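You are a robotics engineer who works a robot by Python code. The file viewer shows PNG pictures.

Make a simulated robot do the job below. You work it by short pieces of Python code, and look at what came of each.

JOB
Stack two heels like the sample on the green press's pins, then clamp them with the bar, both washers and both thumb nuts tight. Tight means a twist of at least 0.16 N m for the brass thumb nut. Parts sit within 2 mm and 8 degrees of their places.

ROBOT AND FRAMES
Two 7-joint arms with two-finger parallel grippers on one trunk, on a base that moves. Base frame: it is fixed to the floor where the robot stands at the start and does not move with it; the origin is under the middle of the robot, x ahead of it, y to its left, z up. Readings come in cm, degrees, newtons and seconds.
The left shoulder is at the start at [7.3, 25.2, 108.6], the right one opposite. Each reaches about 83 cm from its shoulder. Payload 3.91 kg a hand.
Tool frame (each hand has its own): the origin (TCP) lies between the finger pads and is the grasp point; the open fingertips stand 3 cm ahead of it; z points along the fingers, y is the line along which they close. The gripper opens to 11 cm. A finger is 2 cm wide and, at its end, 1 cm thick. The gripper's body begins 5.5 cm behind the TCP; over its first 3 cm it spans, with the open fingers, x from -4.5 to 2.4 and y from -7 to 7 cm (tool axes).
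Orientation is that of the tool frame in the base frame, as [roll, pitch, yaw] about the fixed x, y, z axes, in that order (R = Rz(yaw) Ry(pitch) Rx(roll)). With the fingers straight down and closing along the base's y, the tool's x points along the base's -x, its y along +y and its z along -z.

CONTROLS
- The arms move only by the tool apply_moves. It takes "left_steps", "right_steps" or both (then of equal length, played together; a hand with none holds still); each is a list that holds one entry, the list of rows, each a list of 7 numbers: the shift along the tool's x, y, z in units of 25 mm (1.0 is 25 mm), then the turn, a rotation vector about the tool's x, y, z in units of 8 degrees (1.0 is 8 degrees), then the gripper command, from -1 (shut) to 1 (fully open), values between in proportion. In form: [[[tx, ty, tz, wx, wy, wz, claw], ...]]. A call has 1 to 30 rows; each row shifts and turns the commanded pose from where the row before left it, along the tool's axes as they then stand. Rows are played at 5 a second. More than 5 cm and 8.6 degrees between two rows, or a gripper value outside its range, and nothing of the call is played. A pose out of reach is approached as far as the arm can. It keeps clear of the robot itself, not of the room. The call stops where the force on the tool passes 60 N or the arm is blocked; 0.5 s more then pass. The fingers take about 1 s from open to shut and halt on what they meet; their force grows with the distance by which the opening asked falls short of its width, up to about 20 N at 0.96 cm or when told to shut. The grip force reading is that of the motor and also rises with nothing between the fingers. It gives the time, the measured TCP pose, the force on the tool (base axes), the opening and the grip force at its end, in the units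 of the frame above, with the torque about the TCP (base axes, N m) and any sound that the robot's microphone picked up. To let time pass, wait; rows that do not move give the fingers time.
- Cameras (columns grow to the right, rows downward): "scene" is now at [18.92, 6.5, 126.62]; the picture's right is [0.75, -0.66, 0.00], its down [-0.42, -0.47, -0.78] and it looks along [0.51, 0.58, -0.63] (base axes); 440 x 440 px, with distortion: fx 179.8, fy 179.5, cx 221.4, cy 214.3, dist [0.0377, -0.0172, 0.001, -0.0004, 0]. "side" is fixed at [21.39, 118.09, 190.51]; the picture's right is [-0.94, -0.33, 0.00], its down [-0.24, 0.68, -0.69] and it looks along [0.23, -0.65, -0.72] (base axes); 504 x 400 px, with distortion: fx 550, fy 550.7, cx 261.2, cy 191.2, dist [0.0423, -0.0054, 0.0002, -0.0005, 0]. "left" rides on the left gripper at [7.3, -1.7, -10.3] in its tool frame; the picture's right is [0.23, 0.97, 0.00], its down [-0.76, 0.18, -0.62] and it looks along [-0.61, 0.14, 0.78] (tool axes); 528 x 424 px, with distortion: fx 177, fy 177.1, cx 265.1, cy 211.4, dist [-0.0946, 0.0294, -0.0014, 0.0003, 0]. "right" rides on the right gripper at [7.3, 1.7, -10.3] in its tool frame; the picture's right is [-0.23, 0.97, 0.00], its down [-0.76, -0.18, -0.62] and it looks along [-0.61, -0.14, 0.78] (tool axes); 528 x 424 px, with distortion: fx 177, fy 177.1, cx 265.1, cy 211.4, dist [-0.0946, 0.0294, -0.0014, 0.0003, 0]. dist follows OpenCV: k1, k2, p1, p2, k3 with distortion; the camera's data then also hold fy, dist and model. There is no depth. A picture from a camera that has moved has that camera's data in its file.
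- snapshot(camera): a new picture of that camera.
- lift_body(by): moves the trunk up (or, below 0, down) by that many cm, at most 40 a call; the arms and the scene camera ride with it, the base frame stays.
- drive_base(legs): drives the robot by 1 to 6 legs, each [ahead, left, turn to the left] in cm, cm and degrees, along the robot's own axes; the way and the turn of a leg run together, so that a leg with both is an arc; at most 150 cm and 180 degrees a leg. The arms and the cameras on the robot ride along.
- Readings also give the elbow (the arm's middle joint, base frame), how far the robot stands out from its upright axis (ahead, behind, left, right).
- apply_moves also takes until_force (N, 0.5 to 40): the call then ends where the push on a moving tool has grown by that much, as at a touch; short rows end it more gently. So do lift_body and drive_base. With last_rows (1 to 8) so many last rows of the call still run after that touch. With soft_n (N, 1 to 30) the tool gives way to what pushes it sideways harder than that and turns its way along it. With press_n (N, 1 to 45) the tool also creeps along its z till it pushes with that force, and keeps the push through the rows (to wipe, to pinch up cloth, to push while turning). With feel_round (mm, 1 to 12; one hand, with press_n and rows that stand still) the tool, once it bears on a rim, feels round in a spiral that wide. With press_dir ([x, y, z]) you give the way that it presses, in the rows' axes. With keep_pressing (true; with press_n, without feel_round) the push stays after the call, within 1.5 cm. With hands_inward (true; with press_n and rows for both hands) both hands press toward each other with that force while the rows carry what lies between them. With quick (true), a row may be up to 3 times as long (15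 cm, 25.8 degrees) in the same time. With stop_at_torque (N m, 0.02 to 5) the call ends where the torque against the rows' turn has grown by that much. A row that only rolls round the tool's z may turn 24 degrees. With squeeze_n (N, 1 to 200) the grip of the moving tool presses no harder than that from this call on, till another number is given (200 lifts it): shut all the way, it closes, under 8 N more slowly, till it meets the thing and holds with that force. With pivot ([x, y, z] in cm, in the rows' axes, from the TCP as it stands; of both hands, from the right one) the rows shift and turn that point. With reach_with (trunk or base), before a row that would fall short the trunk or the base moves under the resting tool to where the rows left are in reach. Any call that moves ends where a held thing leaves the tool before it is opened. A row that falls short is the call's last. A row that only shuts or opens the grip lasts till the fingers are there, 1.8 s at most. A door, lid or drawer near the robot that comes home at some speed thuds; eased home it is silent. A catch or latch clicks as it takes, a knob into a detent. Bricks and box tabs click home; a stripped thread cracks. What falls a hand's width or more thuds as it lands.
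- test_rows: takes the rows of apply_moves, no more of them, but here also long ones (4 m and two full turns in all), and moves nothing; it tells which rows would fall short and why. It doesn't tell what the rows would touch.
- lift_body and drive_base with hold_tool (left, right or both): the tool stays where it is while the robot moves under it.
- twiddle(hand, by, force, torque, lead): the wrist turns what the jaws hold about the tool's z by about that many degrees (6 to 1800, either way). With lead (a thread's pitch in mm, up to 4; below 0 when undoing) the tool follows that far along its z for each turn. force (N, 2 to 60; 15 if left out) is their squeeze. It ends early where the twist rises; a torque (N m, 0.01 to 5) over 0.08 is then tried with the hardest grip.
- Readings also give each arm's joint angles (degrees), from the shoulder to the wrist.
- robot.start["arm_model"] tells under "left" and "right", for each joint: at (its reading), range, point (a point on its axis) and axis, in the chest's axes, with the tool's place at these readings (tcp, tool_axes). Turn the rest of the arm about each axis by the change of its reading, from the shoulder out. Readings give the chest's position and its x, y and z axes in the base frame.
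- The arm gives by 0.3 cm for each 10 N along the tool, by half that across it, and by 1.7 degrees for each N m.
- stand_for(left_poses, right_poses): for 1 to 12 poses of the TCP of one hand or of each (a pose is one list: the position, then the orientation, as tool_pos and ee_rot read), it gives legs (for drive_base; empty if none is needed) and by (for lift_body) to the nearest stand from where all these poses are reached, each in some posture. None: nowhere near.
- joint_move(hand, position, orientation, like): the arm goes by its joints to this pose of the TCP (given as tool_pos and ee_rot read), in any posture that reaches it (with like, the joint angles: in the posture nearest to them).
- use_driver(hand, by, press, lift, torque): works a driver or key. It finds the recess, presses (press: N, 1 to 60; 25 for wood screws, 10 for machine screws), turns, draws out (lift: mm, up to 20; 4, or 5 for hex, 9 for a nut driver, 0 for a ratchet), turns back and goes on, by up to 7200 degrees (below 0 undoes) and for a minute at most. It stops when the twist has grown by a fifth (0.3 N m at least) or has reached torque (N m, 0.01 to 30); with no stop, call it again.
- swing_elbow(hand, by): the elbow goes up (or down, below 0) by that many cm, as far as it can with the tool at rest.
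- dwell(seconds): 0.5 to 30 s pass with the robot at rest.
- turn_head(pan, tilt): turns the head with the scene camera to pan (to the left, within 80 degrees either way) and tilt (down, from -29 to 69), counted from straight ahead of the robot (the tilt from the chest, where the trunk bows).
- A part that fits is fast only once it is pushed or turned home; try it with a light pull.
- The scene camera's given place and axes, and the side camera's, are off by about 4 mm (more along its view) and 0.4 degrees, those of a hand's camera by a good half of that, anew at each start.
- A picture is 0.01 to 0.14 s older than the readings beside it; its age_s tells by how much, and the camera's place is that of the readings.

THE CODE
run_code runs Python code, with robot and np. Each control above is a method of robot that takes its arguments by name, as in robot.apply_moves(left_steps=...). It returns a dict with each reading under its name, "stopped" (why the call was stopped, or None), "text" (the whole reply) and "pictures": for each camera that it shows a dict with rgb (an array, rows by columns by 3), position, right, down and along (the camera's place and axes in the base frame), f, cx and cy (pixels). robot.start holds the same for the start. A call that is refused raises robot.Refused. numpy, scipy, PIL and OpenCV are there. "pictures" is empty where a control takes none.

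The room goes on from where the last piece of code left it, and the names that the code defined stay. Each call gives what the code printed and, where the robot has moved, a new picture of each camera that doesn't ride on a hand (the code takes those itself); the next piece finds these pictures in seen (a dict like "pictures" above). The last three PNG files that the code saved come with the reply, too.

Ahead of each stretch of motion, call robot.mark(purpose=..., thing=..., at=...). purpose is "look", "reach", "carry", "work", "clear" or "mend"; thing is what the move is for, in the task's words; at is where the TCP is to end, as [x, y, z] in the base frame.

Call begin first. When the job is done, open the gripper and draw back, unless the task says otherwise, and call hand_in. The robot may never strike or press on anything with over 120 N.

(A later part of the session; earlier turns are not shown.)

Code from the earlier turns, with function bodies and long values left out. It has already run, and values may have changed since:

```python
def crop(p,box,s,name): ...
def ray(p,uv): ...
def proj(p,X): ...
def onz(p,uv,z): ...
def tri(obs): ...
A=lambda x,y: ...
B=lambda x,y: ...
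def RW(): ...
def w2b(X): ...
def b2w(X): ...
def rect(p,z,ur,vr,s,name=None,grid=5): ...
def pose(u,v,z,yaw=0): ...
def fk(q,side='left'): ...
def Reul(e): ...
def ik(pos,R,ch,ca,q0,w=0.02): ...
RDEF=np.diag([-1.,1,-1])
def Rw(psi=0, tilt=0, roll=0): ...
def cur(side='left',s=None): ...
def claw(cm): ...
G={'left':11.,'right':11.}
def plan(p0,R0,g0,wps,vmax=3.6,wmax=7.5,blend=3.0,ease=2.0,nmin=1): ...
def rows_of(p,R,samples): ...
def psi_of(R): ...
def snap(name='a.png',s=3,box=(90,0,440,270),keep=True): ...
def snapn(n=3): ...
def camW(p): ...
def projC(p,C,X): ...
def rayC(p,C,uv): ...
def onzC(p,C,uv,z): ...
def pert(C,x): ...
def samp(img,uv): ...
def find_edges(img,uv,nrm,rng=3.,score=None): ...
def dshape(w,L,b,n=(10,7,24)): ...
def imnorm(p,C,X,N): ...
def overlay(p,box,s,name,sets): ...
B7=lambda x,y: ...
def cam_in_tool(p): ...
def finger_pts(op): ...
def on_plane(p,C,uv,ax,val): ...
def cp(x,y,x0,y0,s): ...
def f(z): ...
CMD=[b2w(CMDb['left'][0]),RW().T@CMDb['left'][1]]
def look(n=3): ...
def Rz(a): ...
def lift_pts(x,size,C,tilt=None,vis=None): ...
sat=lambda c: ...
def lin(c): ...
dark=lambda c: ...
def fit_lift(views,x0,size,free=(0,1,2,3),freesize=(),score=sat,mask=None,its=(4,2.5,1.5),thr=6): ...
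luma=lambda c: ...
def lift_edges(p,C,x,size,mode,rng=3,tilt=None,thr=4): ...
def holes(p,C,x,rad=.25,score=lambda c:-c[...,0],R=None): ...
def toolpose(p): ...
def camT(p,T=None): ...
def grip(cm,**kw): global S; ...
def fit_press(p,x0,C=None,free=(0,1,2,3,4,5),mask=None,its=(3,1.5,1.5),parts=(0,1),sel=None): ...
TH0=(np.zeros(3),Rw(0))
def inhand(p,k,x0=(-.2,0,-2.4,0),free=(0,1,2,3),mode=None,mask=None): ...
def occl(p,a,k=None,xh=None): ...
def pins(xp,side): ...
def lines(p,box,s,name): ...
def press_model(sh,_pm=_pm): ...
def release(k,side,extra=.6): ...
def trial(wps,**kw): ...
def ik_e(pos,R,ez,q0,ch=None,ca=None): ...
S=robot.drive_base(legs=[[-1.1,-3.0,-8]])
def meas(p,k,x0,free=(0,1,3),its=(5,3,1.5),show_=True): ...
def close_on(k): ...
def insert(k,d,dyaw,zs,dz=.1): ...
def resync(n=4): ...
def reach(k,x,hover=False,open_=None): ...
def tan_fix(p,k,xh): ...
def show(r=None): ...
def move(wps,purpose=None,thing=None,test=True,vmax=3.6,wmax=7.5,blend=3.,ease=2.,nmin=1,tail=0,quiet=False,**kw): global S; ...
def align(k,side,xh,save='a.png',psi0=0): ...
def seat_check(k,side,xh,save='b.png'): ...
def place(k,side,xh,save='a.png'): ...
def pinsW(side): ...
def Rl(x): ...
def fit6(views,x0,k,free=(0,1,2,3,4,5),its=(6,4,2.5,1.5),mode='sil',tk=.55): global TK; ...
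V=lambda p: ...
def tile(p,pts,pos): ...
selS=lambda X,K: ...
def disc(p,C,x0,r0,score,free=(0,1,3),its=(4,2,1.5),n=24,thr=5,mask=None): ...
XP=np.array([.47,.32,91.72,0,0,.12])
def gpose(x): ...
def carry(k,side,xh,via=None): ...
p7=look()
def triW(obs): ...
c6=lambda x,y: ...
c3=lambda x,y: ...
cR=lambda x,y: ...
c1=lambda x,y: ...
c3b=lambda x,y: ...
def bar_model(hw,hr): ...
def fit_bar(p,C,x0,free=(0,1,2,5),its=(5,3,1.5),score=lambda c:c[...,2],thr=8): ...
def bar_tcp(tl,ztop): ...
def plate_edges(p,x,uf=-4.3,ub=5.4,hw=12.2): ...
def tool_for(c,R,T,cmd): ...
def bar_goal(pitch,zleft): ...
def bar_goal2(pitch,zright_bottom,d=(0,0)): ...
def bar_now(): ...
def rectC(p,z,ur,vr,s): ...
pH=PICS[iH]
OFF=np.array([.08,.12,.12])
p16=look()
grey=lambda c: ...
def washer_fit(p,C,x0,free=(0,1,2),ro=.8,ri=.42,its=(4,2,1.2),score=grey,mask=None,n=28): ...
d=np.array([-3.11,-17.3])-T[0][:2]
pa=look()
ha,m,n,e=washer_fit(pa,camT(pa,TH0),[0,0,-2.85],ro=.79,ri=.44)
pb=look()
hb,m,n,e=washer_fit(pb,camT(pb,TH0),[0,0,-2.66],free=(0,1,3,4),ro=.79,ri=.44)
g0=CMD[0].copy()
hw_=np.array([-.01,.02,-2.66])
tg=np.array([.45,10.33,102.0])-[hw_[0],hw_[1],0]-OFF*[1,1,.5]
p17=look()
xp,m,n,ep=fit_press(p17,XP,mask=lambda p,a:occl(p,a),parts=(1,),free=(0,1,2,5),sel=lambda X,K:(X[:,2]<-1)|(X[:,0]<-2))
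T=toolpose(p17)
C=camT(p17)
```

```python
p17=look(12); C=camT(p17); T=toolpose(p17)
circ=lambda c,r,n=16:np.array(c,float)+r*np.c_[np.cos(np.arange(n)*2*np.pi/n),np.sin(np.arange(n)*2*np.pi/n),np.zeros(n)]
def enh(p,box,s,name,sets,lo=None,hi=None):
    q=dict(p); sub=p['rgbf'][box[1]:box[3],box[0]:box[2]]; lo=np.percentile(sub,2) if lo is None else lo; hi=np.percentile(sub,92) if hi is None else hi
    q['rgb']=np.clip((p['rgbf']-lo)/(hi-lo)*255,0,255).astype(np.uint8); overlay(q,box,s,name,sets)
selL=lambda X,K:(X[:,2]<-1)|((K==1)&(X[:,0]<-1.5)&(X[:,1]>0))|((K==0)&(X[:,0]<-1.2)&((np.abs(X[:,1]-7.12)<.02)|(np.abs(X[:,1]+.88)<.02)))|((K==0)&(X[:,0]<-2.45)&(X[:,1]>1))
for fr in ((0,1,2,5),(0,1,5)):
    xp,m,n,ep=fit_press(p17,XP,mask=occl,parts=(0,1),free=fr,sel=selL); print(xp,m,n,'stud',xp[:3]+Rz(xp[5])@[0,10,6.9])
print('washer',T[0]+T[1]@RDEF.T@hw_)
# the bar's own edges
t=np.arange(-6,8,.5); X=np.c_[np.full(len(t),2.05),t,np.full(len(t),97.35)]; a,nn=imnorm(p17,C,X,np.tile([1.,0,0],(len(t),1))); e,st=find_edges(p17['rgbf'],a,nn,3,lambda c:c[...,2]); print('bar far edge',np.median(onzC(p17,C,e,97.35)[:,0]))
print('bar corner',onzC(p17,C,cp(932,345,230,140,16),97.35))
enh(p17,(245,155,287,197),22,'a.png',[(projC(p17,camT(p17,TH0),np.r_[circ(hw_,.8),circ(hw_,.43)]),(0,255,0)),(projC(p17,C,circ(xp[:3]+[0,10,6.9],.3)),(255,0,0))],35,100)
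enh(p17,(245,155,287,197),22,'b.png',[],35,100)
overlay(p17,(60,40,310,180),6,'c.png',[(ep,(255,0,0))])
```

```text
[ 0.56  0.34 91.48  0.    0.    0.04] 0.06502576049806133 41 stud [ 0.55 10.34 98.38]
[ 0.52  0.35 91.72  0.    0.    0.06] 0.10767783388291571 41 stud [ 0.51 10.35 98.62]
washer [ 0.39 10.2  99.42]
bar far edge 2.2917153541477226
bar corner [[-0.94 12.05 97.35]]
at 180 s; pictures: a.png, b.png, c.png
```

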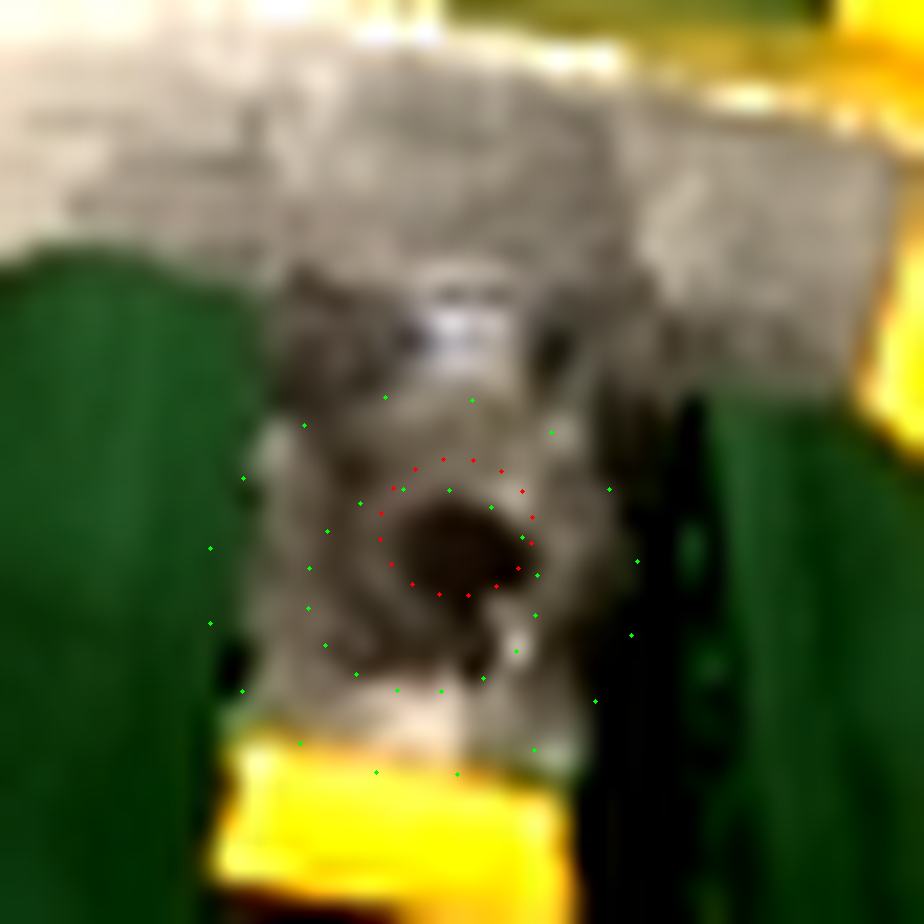

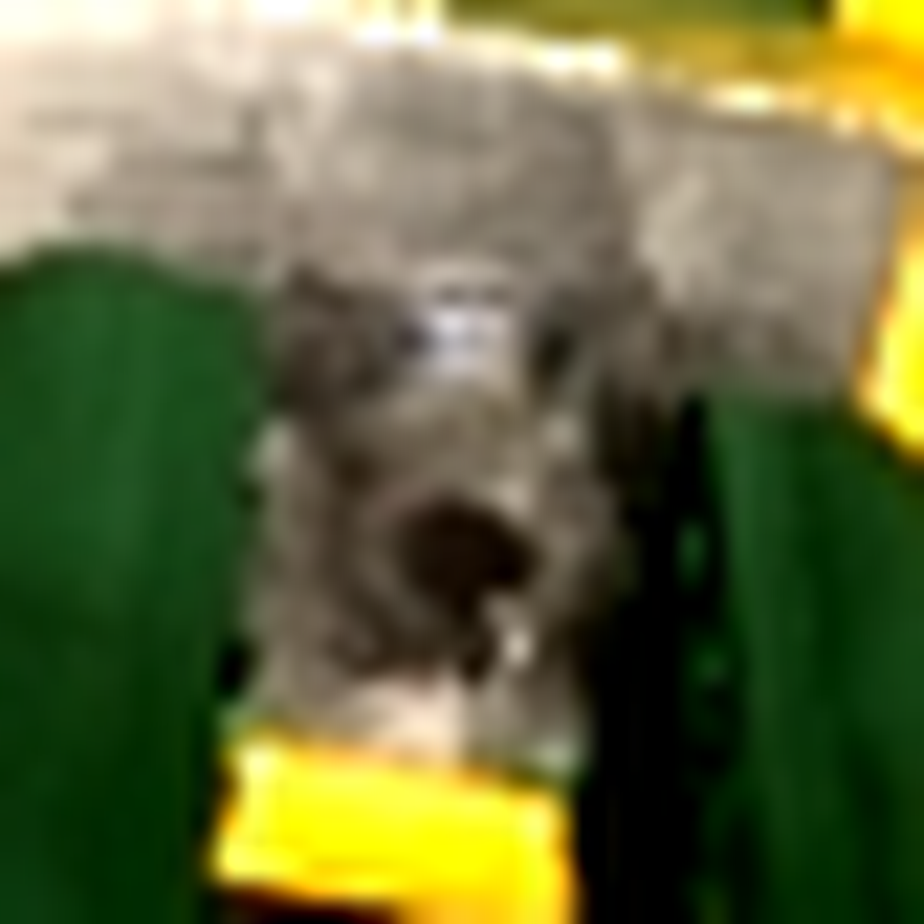

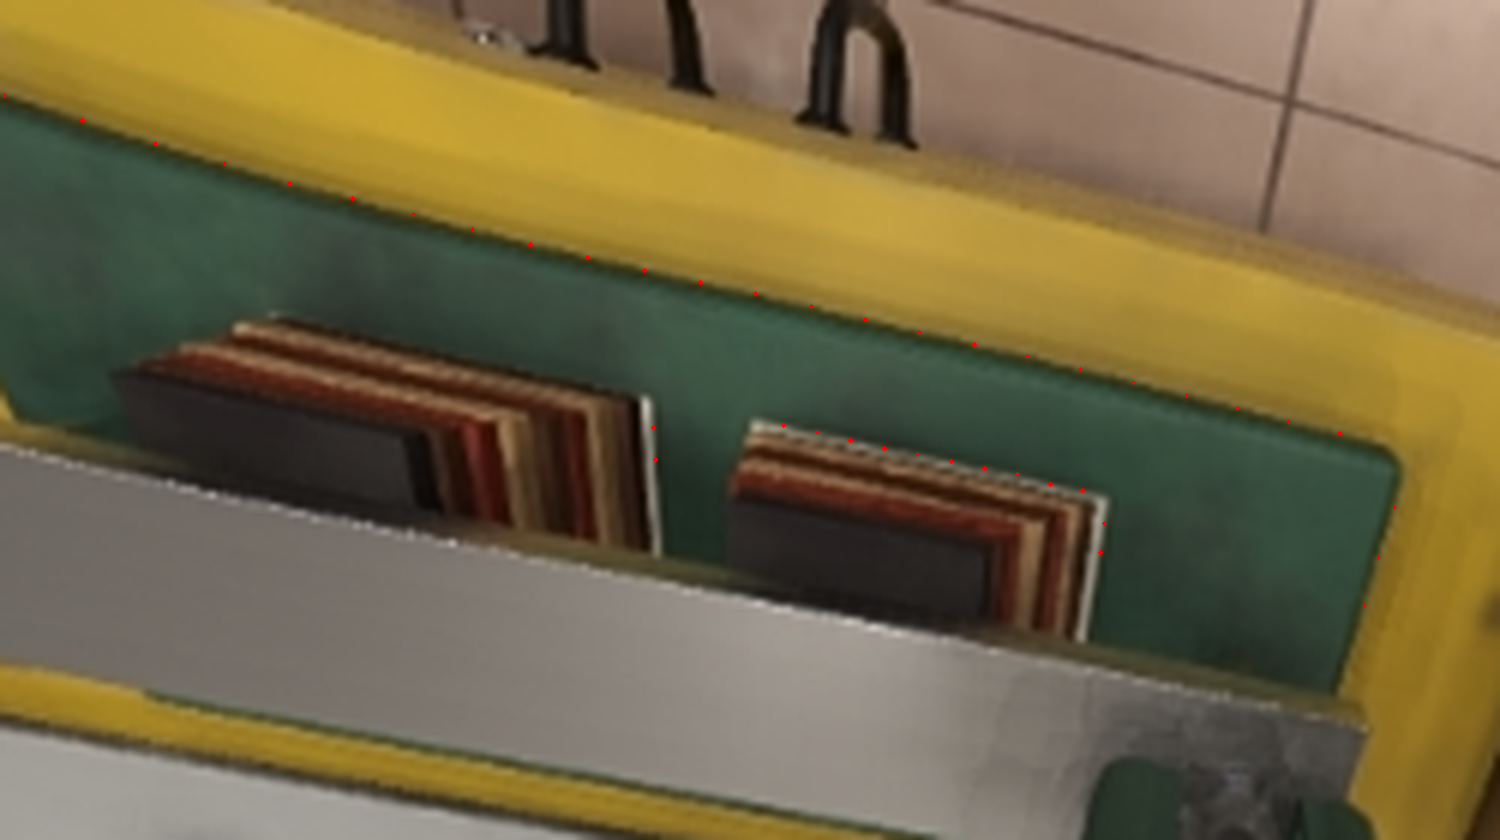

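```python
move([(CMD[0]+[.14,.15,-.42],CMD[1],.4)],'carry','washer',nmin=2,ease=1,tail=1)
p18=look(8); T=toolpose(p18); C=camT(p18)
xp,m,n,ep=fit_press(p18,XP,mask=occl,parts=(0,1),free=(0,1,5),sel=selL); st=xp[:3]+Rz(xp[5])@[0,10,6.9]; wv=T[0]+T[1]@RDEF.T@hw_; print(xp,m,n,'stud',st,'washer',wv,st-wv)
enh(p18,(245,155,287,197),22,'a.png',[(projC(p18,camT(p18,TH0),np.r_[circ(hw_,.43)]),(0,255,0)),(projC(p18,C,circ(st,.3)),(255,0,0))],35,100)
```

```text
t 181.2 W [  0.57  10.34 101.45] [-0.1 -0.1  0.2] F [1.4 0.1 0. ] open 1.46 gf 19.7 q [ -43   72  102  129  -76  114 -124] elb [-18.  32. 107.] stop None
    meas-cmd [ 0.05 -0.   -0.07] [0.2  0.1  0.23] 3 rows
[ 0.52  0.32 91.72  0.    0.    0.06] 0.09266902590842452 41 stud [ 0.51 10.32 98.62] washer [ 0.5  10.31 98.91] [ 0.01  0.01 -0.29]
at 181 s; pictures: scene, side, a.png
```

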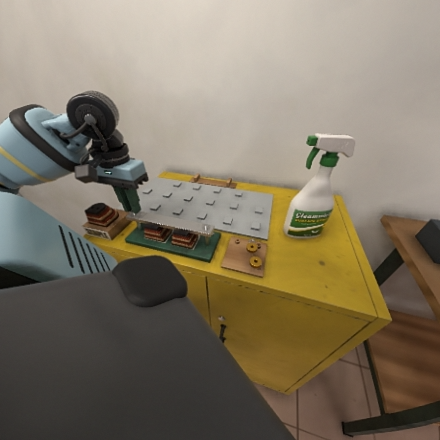

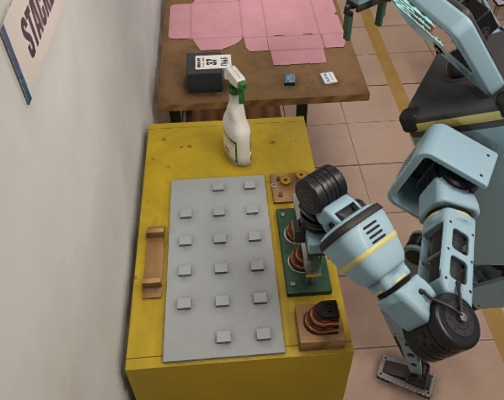

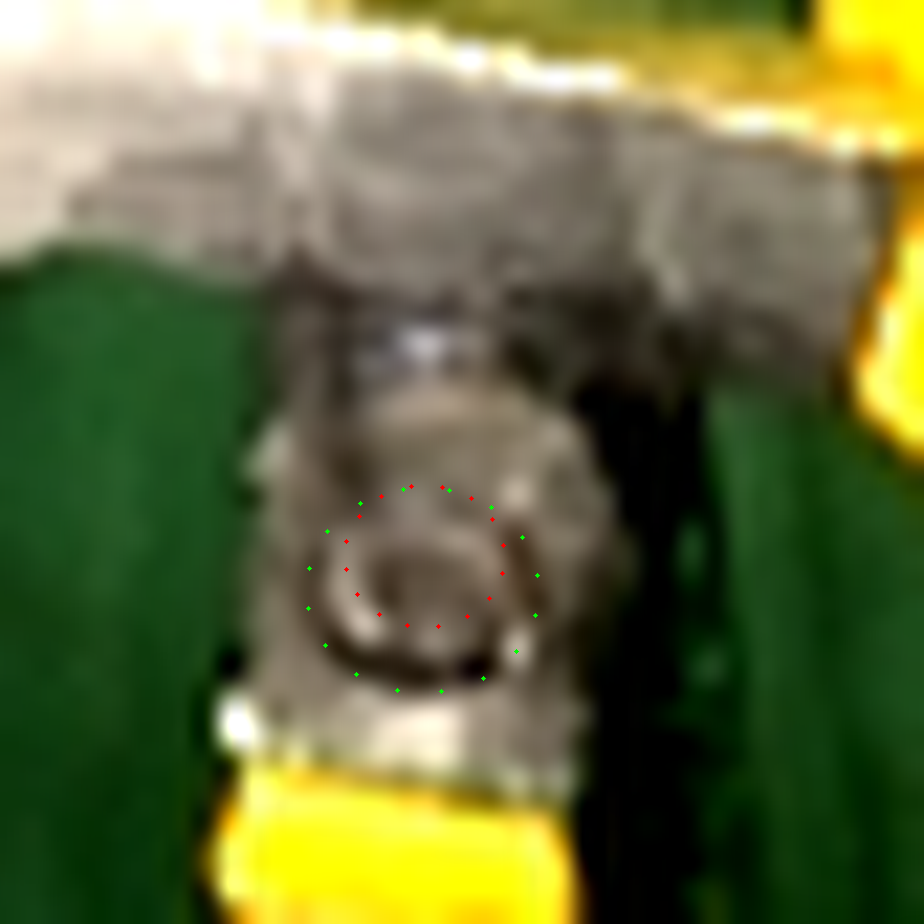

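```python
move([([CMD[0][0]+.02,CMD[0][1],100.3],CMD[1],.4)],'carry','washer',vmax=.18,ease=.5,until_force=3); print(S['left_ft_torque'])
p19=look(8); T=toolpose(p19); C=camT(p19); wv=T[0]+T[1]@RDEF.T@hw_; print(wv)
enh(p19,(245,155,287,197),22,'a.png',[(projC(p19,camT(p19,TH0),np.r_[circ(hw_,.43)]),(0,255,0))],35,110)
sc=robot.snapshot(camera='scene')['pictures']['scene']; crop(sc,(110,185,170,245),14,'b.png')
```

```text
t 182.4 W [  0.5   10.42 101.49] [-0.1 -0.1  0.1] F [0.6 0.5 0.1] open 1.46 gf 20.3 q [ -43   72  101  130  -76  114 -124] elb [-17.  32. 107.] stop stopped in row 3 (left hand): the force on the tool changed by as much as was asked; the commanded pose now lies on the row's line, as far along as the tool got
    ["stopped in row 3 (left hand): the force on the tool changed by as much as was asked; the commanded pose now lies on the row's line, as far along as the tool got"]
    meas-cmd [-0.02  0.08 -0.  ] [0.1  0.1  0.23] 7 rows
[0.02, 0.0, 0.0]
[ 0.49 10.37 98.75]
at 182 s; pictures: scene, side, a.png, b.png
```

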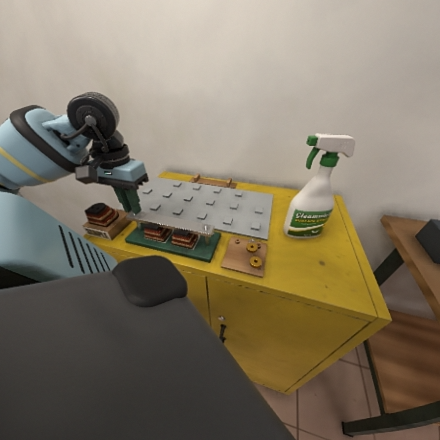

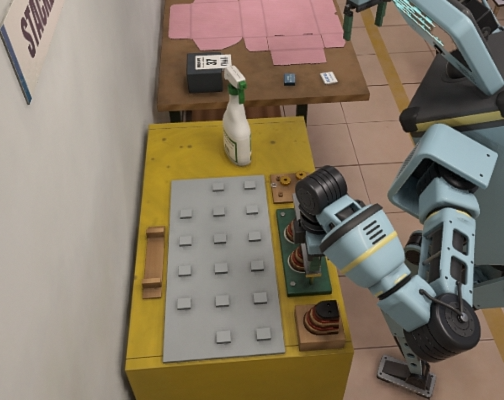

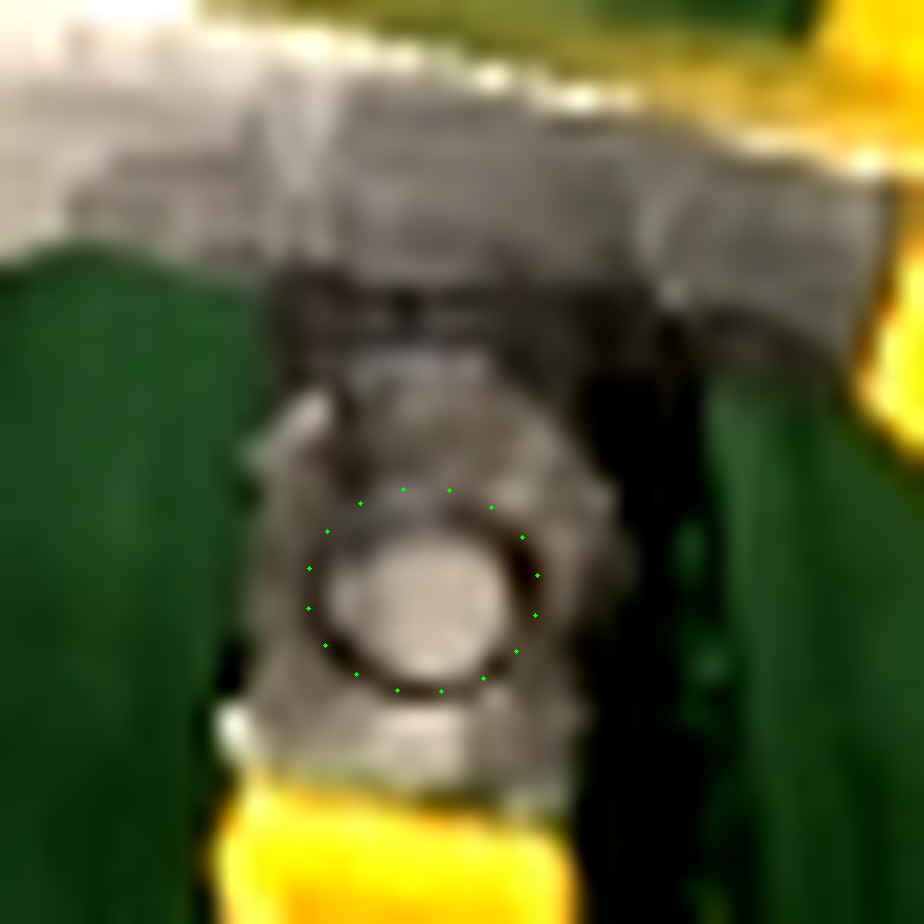

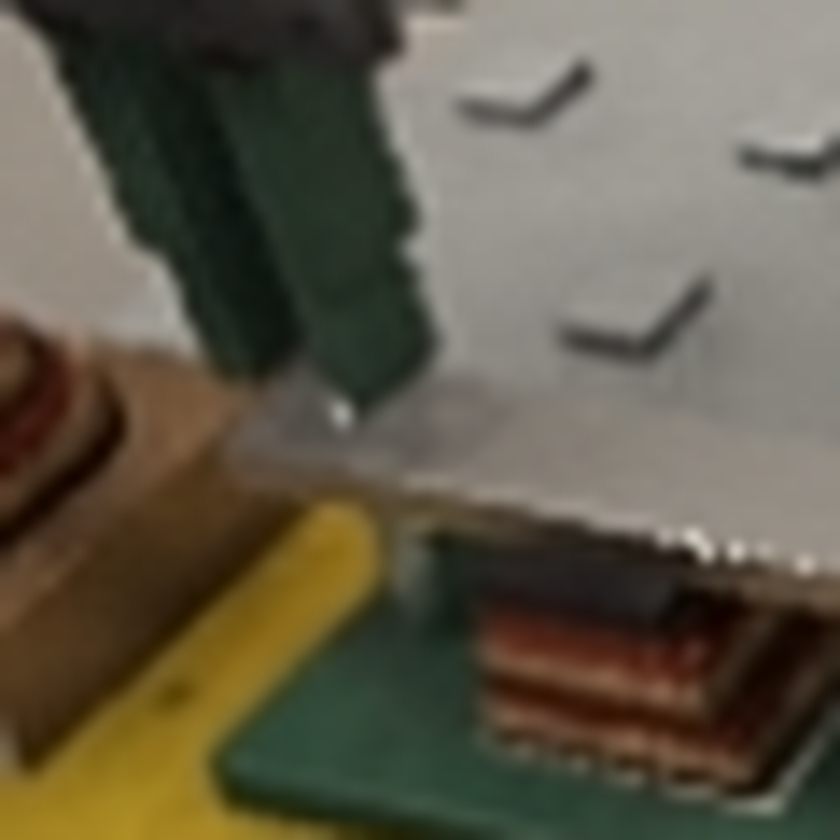

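```python
move([(CMD[0]+[.05,.02,-.05],CMD[1],.4),([CMD[0][0]+.05,CMD[0][1]+.02,100.3],CMD[1],.4)],'carry','washer',vmax=.15,ease=.5,blend=0,until_force=6,soft_n=1.5); print(S['left_ft_torque'])
p20=look(8); T=toolpose(p20); C=camT(p20); wv=T[0]+T[1]@RDEF.T@hw_; print(wv)
enh(p20,(245,155,287,197),22,'a.png',[(projC(p20,camT(p20,TH0),np.r_[circ(hw_,.43)]),(0,255,0))],35,130)
```

```text
t 184.4 W [  0.51  10.44 100.36] [-0.1 -0.1  0.1] F [0.9 0.1 3.1] open 1.46 gf 20.1 q [ -43   71  100  130  -78  113 -125] elb [-18.  32. 107.] stop None
    meas-cmd [-0.06  0.08  0.06] [0.1  0.1  0.23] 9 rows
[-0.07, -0.05, -0.02]
[ 0.49 10.43 97.66]
at 184 s; pictures: scene, side, a.png
```

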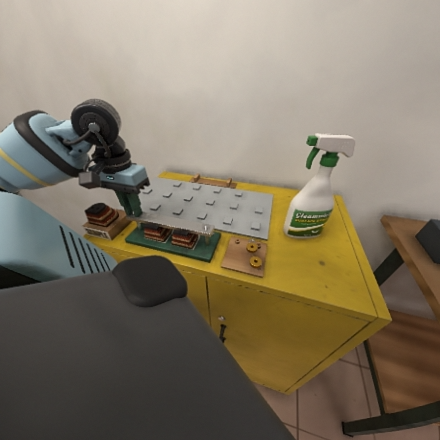

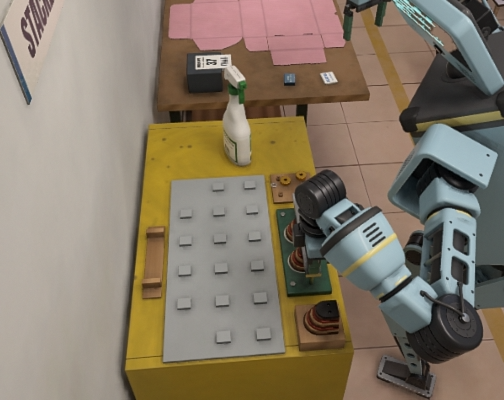

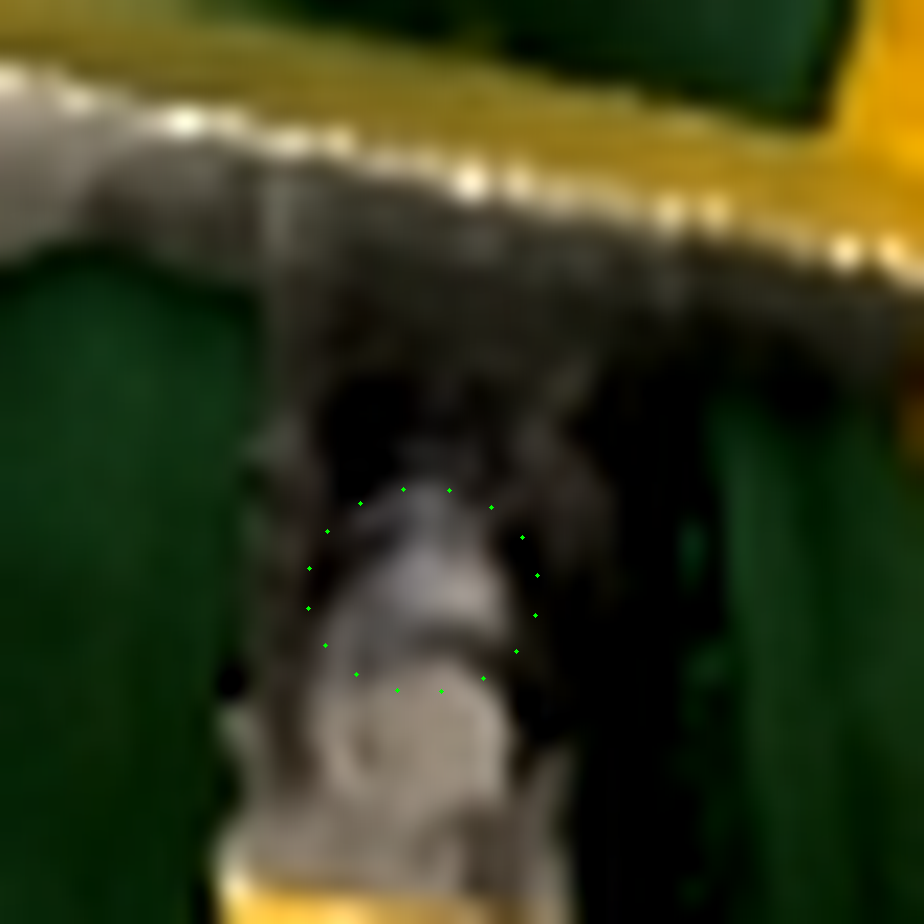

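```python
STL=T[0].copy(); print('left stud axis (tool frame estimate)',STL)
robot.mark(purpose='clear',thing='washer',at=[float(v) for v in np.round(w2b(CMD[0]),1)])
move([(CMD[0]+[0,0,.08],CMD[1],2.4)],ease=.5,tail=1)
g0=CMD[0].copy(); W2=np.array([5.5,-20.5,91.1]); R2=Rw(35)
move([([g0[0],g0[1],103],Rw(0),2.4),([4.5,-10,102.8],Rw(25),2.4),(np.r_[W2[:2]-OFF[:2],100],R2,2.4),(np.r_[W2[:2]-OFF[:2],96.3],R2,2.4)],'reach','washer',blend=2,vmax=3,ease=2.5)
p21=look(); h,m,n,e=washer_fit(p21,camT(p21),W2,free=(0,1,3,4)); print(h,m,n,toolpose(p21)[0]); overlay(p21,(130,60,400,260),5,'a.png',[(e,(255,0,0))])
sc=robot.snapshot(camera='scene')['pictures']['scene']; crop(sc,(110,185,230,275),9,'b.png')
```

```text
left stud axis (tool frame estimate) [  0.51  10.41 100.32]
t 185.2 W [  0.51  10.47 100.37] [-0.1 -0.1  0. ] F [ 0.8 -0.   2.3] open 2.43 gf 0.0 q [ -43   71  100  130  -77  113 -125] elb [-18.  32. 107.] stop None
    meas-cmd [-0.06  0.11 -0.01] [0.   0.1  0.23] 2 rows
t 188.7 W [  5.51 -20.45  96.13] [35.4 -0.4 -0. ] F [-0.  -0.1 -0.1] open 2.45 gf 0.0 q [-45 126  84 113 -80  92 -54] elb [  3.  10. 114.] stop None
    meas-cmd [ 0.09  0.17 -0.17] [-0.01  0.36  0.42] 15 rows
[  5.57 -20.46  91.1    0.8    0.42] 0.07132125678468546 56 [  5.47 -20.52  96.2 ]
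at 189 s; pictures: scene, side, a.png, b.png
```

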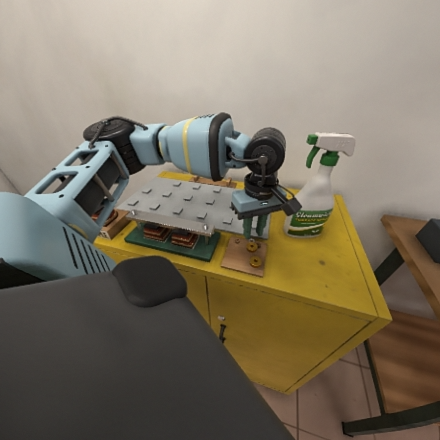

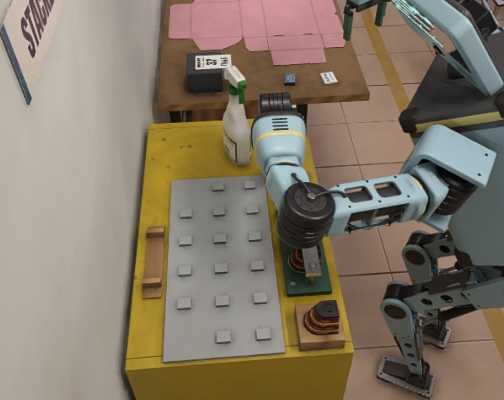

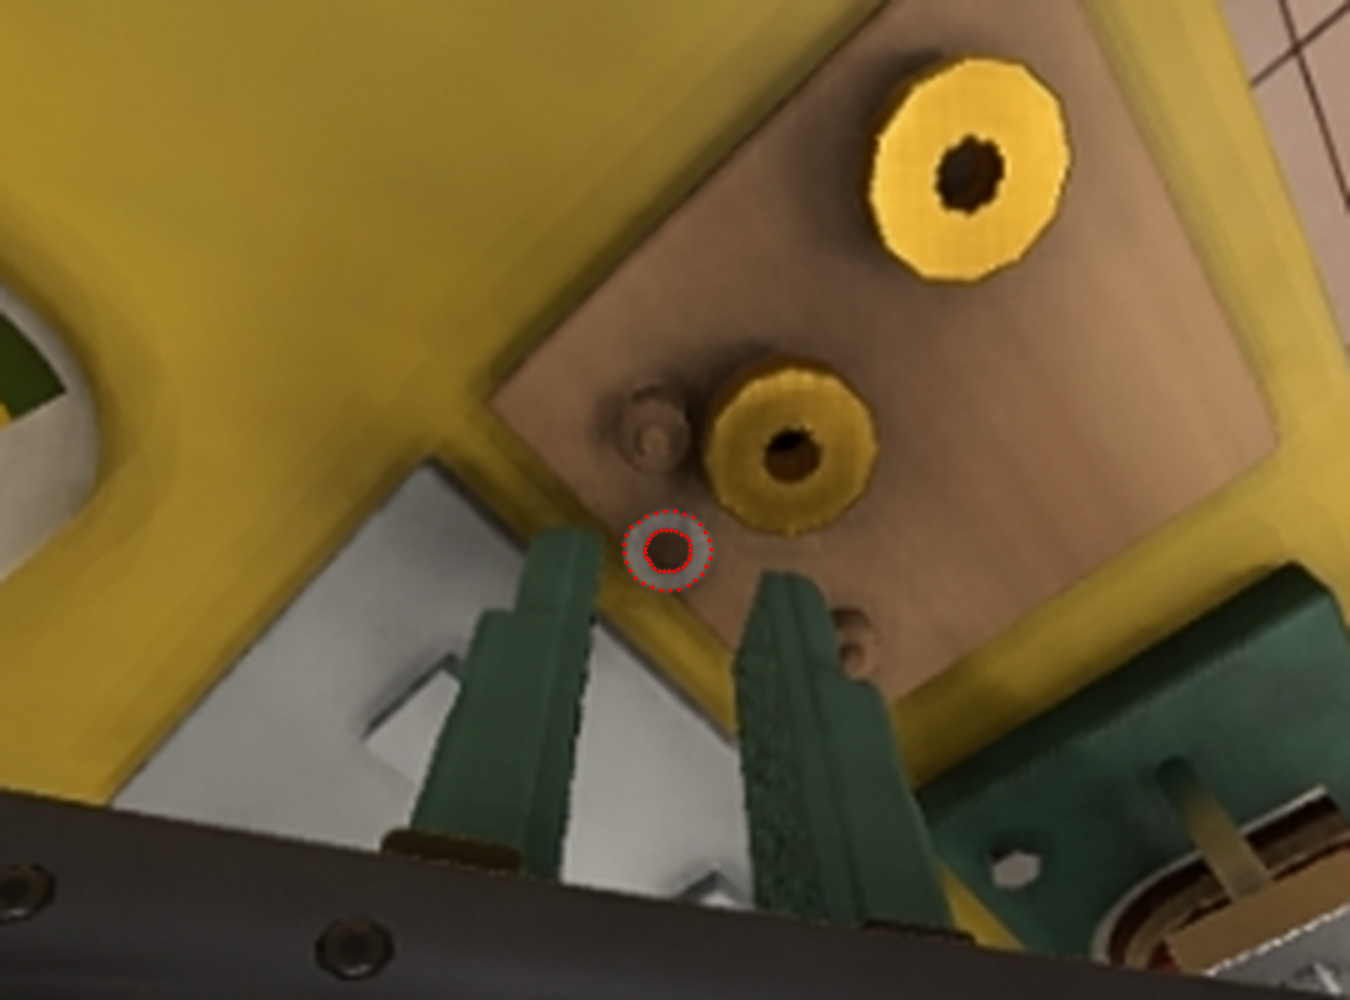

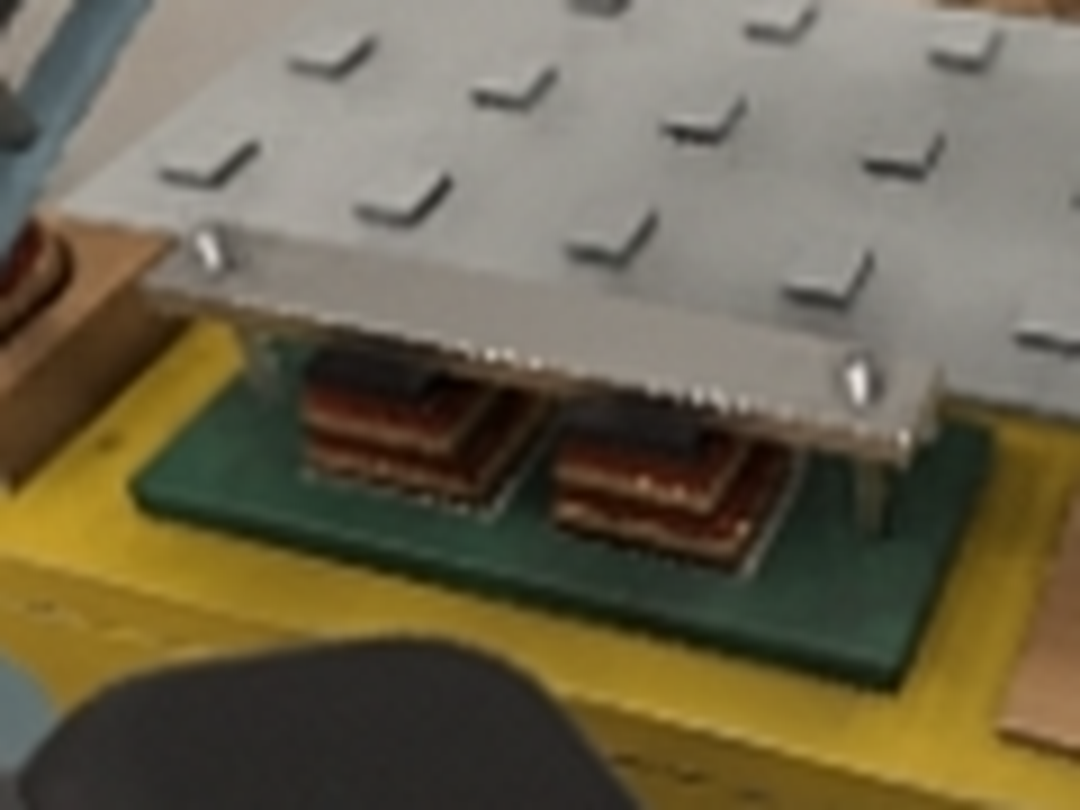

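```python
c21=lambda x,y:cp(x,y,130,60,5)
print('nut B',*triW([(p21,c21(970,174)),(p16,c21(360,598)),(pH,cp(478,458,0,40,7))]))
print('nut A old',*triW([(p7,cp(1020,266,220,0,7)),(pH,cp(994,753,0,40,7))]))
ZN=92.2
print('nut A now',onzC(p21,camT(p21),c21(792,452),ZN),'pegs',onzC(p21,camT(p21),[c21(652,438),c21(853,655)],92.3))
NA=onzC(p21,camT(p21),c21(792,452),ZN)[0]
obst=[(NA[:2],1.4),(np.array([4.12,-22.4]),.58),(np.array([4.12,-16.8]),.58)]
def clear(c,ps,op,obst):
    out=[]
    for o_,r_ in obst:
        q=Rz(-ps)[:2,:2]@(o_-c); out.append(np.hypot(max(abs(q[0])-1.,0),max(abs(abs(q[1])-(op/2+.55))-.6,0))-r_)
    return np.round(out,2)
for ps in (0,8,14,20):
    print(ps,[ (du,clear(np.array([5.55,-20.48])+Rz(ps)[:2,:2]@[du,0],ps,2.3,obst).tolist()) for du in (0,.15,.3)])
crop(p16,(170,170,280,240),10,'a.png')
```

```text
nut B [ -1.64 -22.39  92.39] [array([-0.5, -0.2]), array([0.4, 0.8]), array([-0.5, -1.1])]
nut A old [  1.07 -16.47  92.39] [array([0. , 1.1]), array([-0.4, -0.5])]
nut A now [[  2.55 -20.8   92.2 ]] pegs [[  4.07 -22.49  92.3 ]
 [  4.   -17.04  92.3 ]]
0 [(0, [0.74, -0.15, 0.87]), (0.15, [0.88, 0.0, 0.92]), (0.3, [1.02, 0.15, 0.98])]
8 [(0, [0.85, 0.1, 0.96]), (0.15, [0.98, 0.25, 0.96]), (0.3, [1.12, 0.4, 0.98])]
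14 [(0, [0.7, 0.27, 1.04]), (0.15, [0.84, 0.42, 1.04]), (0.3, [0.99, 0.57, 1.04])]
20 [(0, [0.56, 0.42, 1.07]), (0.15, [0.71, 0.57, 1.07]), (0.3, [0.86, 0.72, 1.07])]
at 189 s; pictures: a.png
```

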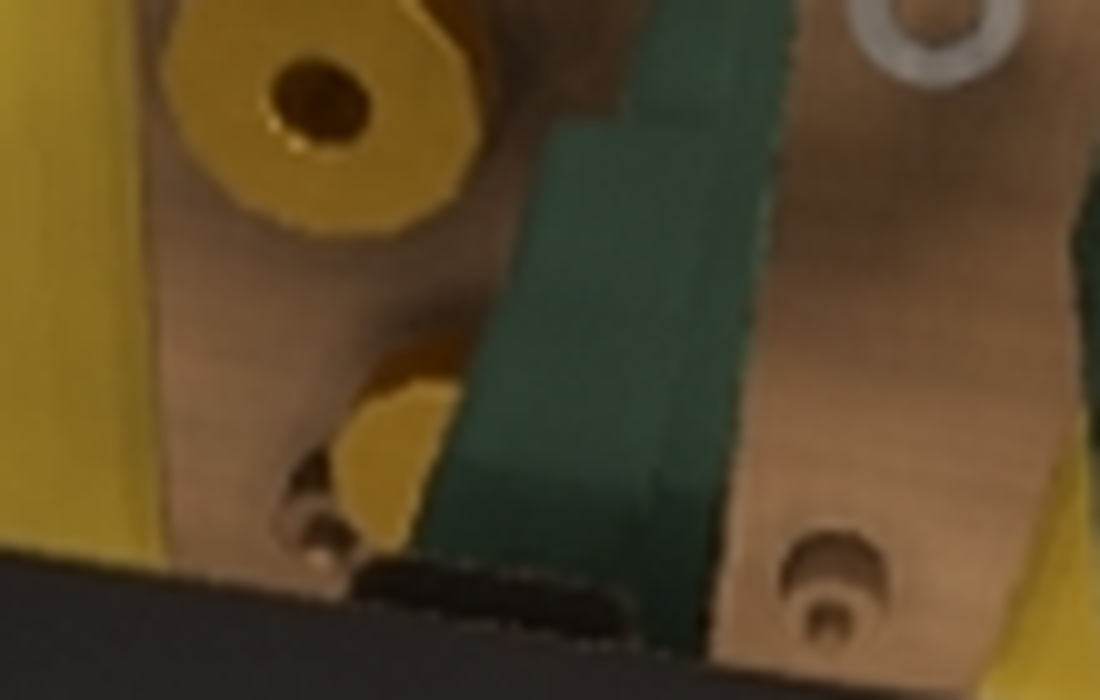

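```python
T=toolpose(p21); R2=Rw(19.6); d=np.array([5.57,-20.46])+Rz(20)[:2,:2]@[.05,0]-T[0][:2]; print(d); tg=np.r_[CMD[0][:2]+d,93.62]
move([(tg+[0,0,1.9],R2,2.4),(tg,R2,2.4)],'reach','washer',vmax=.3,wmax=6,ease=.5,blend=0,until_force=2.5)
pa=look(); ha,m,n,e=washer_fit(pa,camT(pa,TH0),[0,0,-2.66],ro=.8,ri=.43); print('washer in hand frame',ha,m,n,toolpose(pa)[0])
crop(pa,(200,110,350,220),8,'a.png')
```

```text
[0.15 0.08]
t 191.2 W [  5.79 -20.42  93.89] [20.1 -0.1  0.1] F [-0.3 -0.3  0.8] open 2.46 gf 0.0 q [-46 125  81 114 -82  89 -69] elb [  3.  10. 113.] stop stopped in row 9 (left hand): the force on the tool changed by as much as was asked; the commanded pose now lies on the row's line, as far along as the tool got
    ["stopped in row 9 (left hand): the force on the tool changed by as much as was asked; the commanded pose now lies on the row's line, as far along as the tool got"]
    meas-cmd [0.22 0.12 0.  ] [0.06 0.13 0.53] 9 rows
washer in hand frame [-0.08  0.05 -2.71  0.8   0.43] 0.09332393124505983 56 [  5.67 -20.52  93.89]
at 191 s; pictures: scene, side, a.png
```

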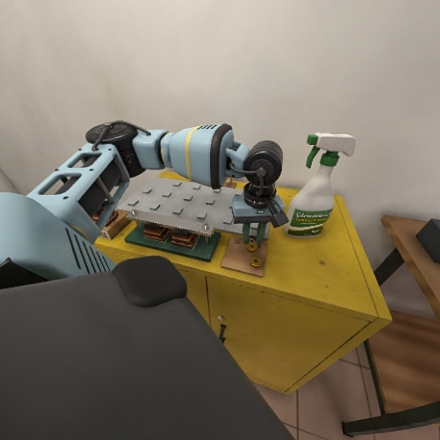

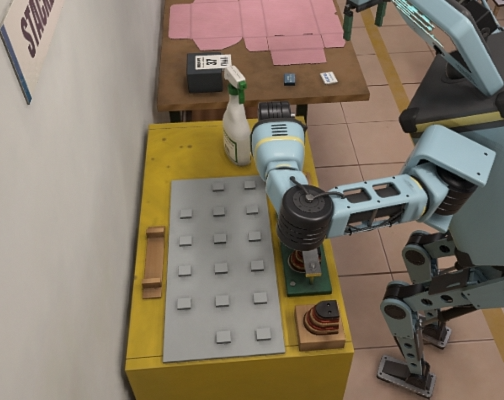

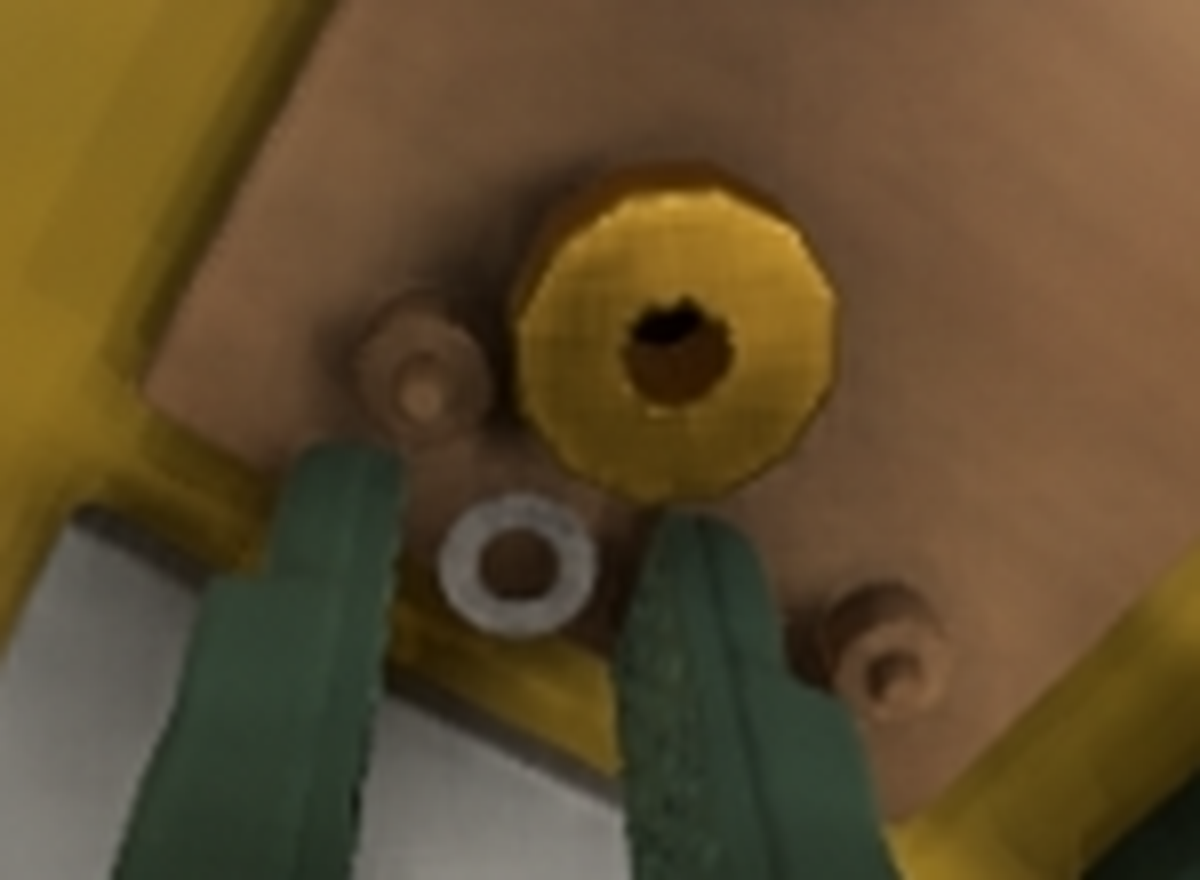

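```python
robot.mark(purpose='reach',thing='washer',at=[float(v) for v in np.round(w2b(CMD[0]),1)])
S=robot.apply_moves(left_steps=[[[0,0,.09/2.5,0,0,0,claw(2.4)],[0,0,0,0,0,0,claw(.4)]]]); G['left']=.4; CMD[0]=CMD[0]+[0,0,-.09]; show()
pb=look(); hb,m,n,e=washer_fit(pb,camT(pb,TH0),[0,0,-2.67],free=(0,1,3,4),ro=.8,ri=.43); print(hb,m,n)
overlay(pb,(220,140,310,210),10,'a.png',[(e,(255,0,0))])
assert 1.3<S['left_opening']<1.65 and m<.25
hw_=hb[:3].copy(); g0=CMD[0].copy()
tg=np.array([.55,-9.62,101.95])-[hw_[0],hw_[1],0]-[.1,.1,.05]
move([([g0[0],g0[1],101.5],CMD[1],.4),(tg+[1,-2.2,.9],Rw(-.3),.4),(tg,Rw(-.3),.4)],'carry','washer',blend=2,vmax=2.6,ease=3,tail=1)
p22=look(8); T=toolpose(p22); C=camT(p22)
selR=lambda X,K:(X[:,2]<-1)|((K==1)&(X[:,0]<-1.5)&(X[:,1]<0))|((K==0)&(X[:,0]<-1.2)&((np.abs(X[:,1]+7.12)<.02)|(np.abs(X[:,1]-.88)<.02)))|((K==0)&(X[:,0]<-2.45)&(X[:,1]>1))
xp,m,n,ep=fit_press(p22,XP,mask=occl,parts=(0,1),free=(0,1,5),sel=selR); st=xp[:3]+Rz(xp[5])@[0,-10,7.02]; wv=T[0]+T[1]@RDEF.T@hw_; print(xp,m,n,'stud',st,'washer',wv,st-wv)
enh(p22,(245,155,287,197),22,'b.png',[(projC(p22,camT(p22,TH0),np.r_[circ(hw_,.43)]),(0,255,0)),(projC(p22,C,circ(st,.3)),(255,0,0))],35,130)
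overlay(p22,(200,80,460,240),5,'c.png',[(ep,(255,0,0))])
```

```text
t 191.8 W [  5.66 -20.48  93.75] [19.8 -0.   0.1] F [1.  0.5 2.6] open 1.42 gf 18.8 q [-46 125  81 114 -82  89 -69] elb [  3.  10. 113.] stop None
[-0.04  0.01 -2.67  0.79  0.42] 0.10887394985975261 50
t 194.3 W [  0.45  -9.67 101.84] [ 0.  -0.1 -0.1] F [ 0.1 -0.3  0.1] open 1.42 gf 19.2 q [-36 107  88 129 -71 102 -90] elb [ -2.  20. 114.] stop None
    meas-cmd [-0.05  0.06 -0.06] [-0.1   0.1   0.33] 12 rows
[ 0.46  0.42 91.72  0.    0.   -0.  ] 0.08909695364476602 35 stud [ 0.46 -9.58 98.74] washer [ 0.41 -9.74 99.21] [ 0.05  0.17 -0.47]
at 194 s; pictures: scene, side, a.png, b.png, c.png
```

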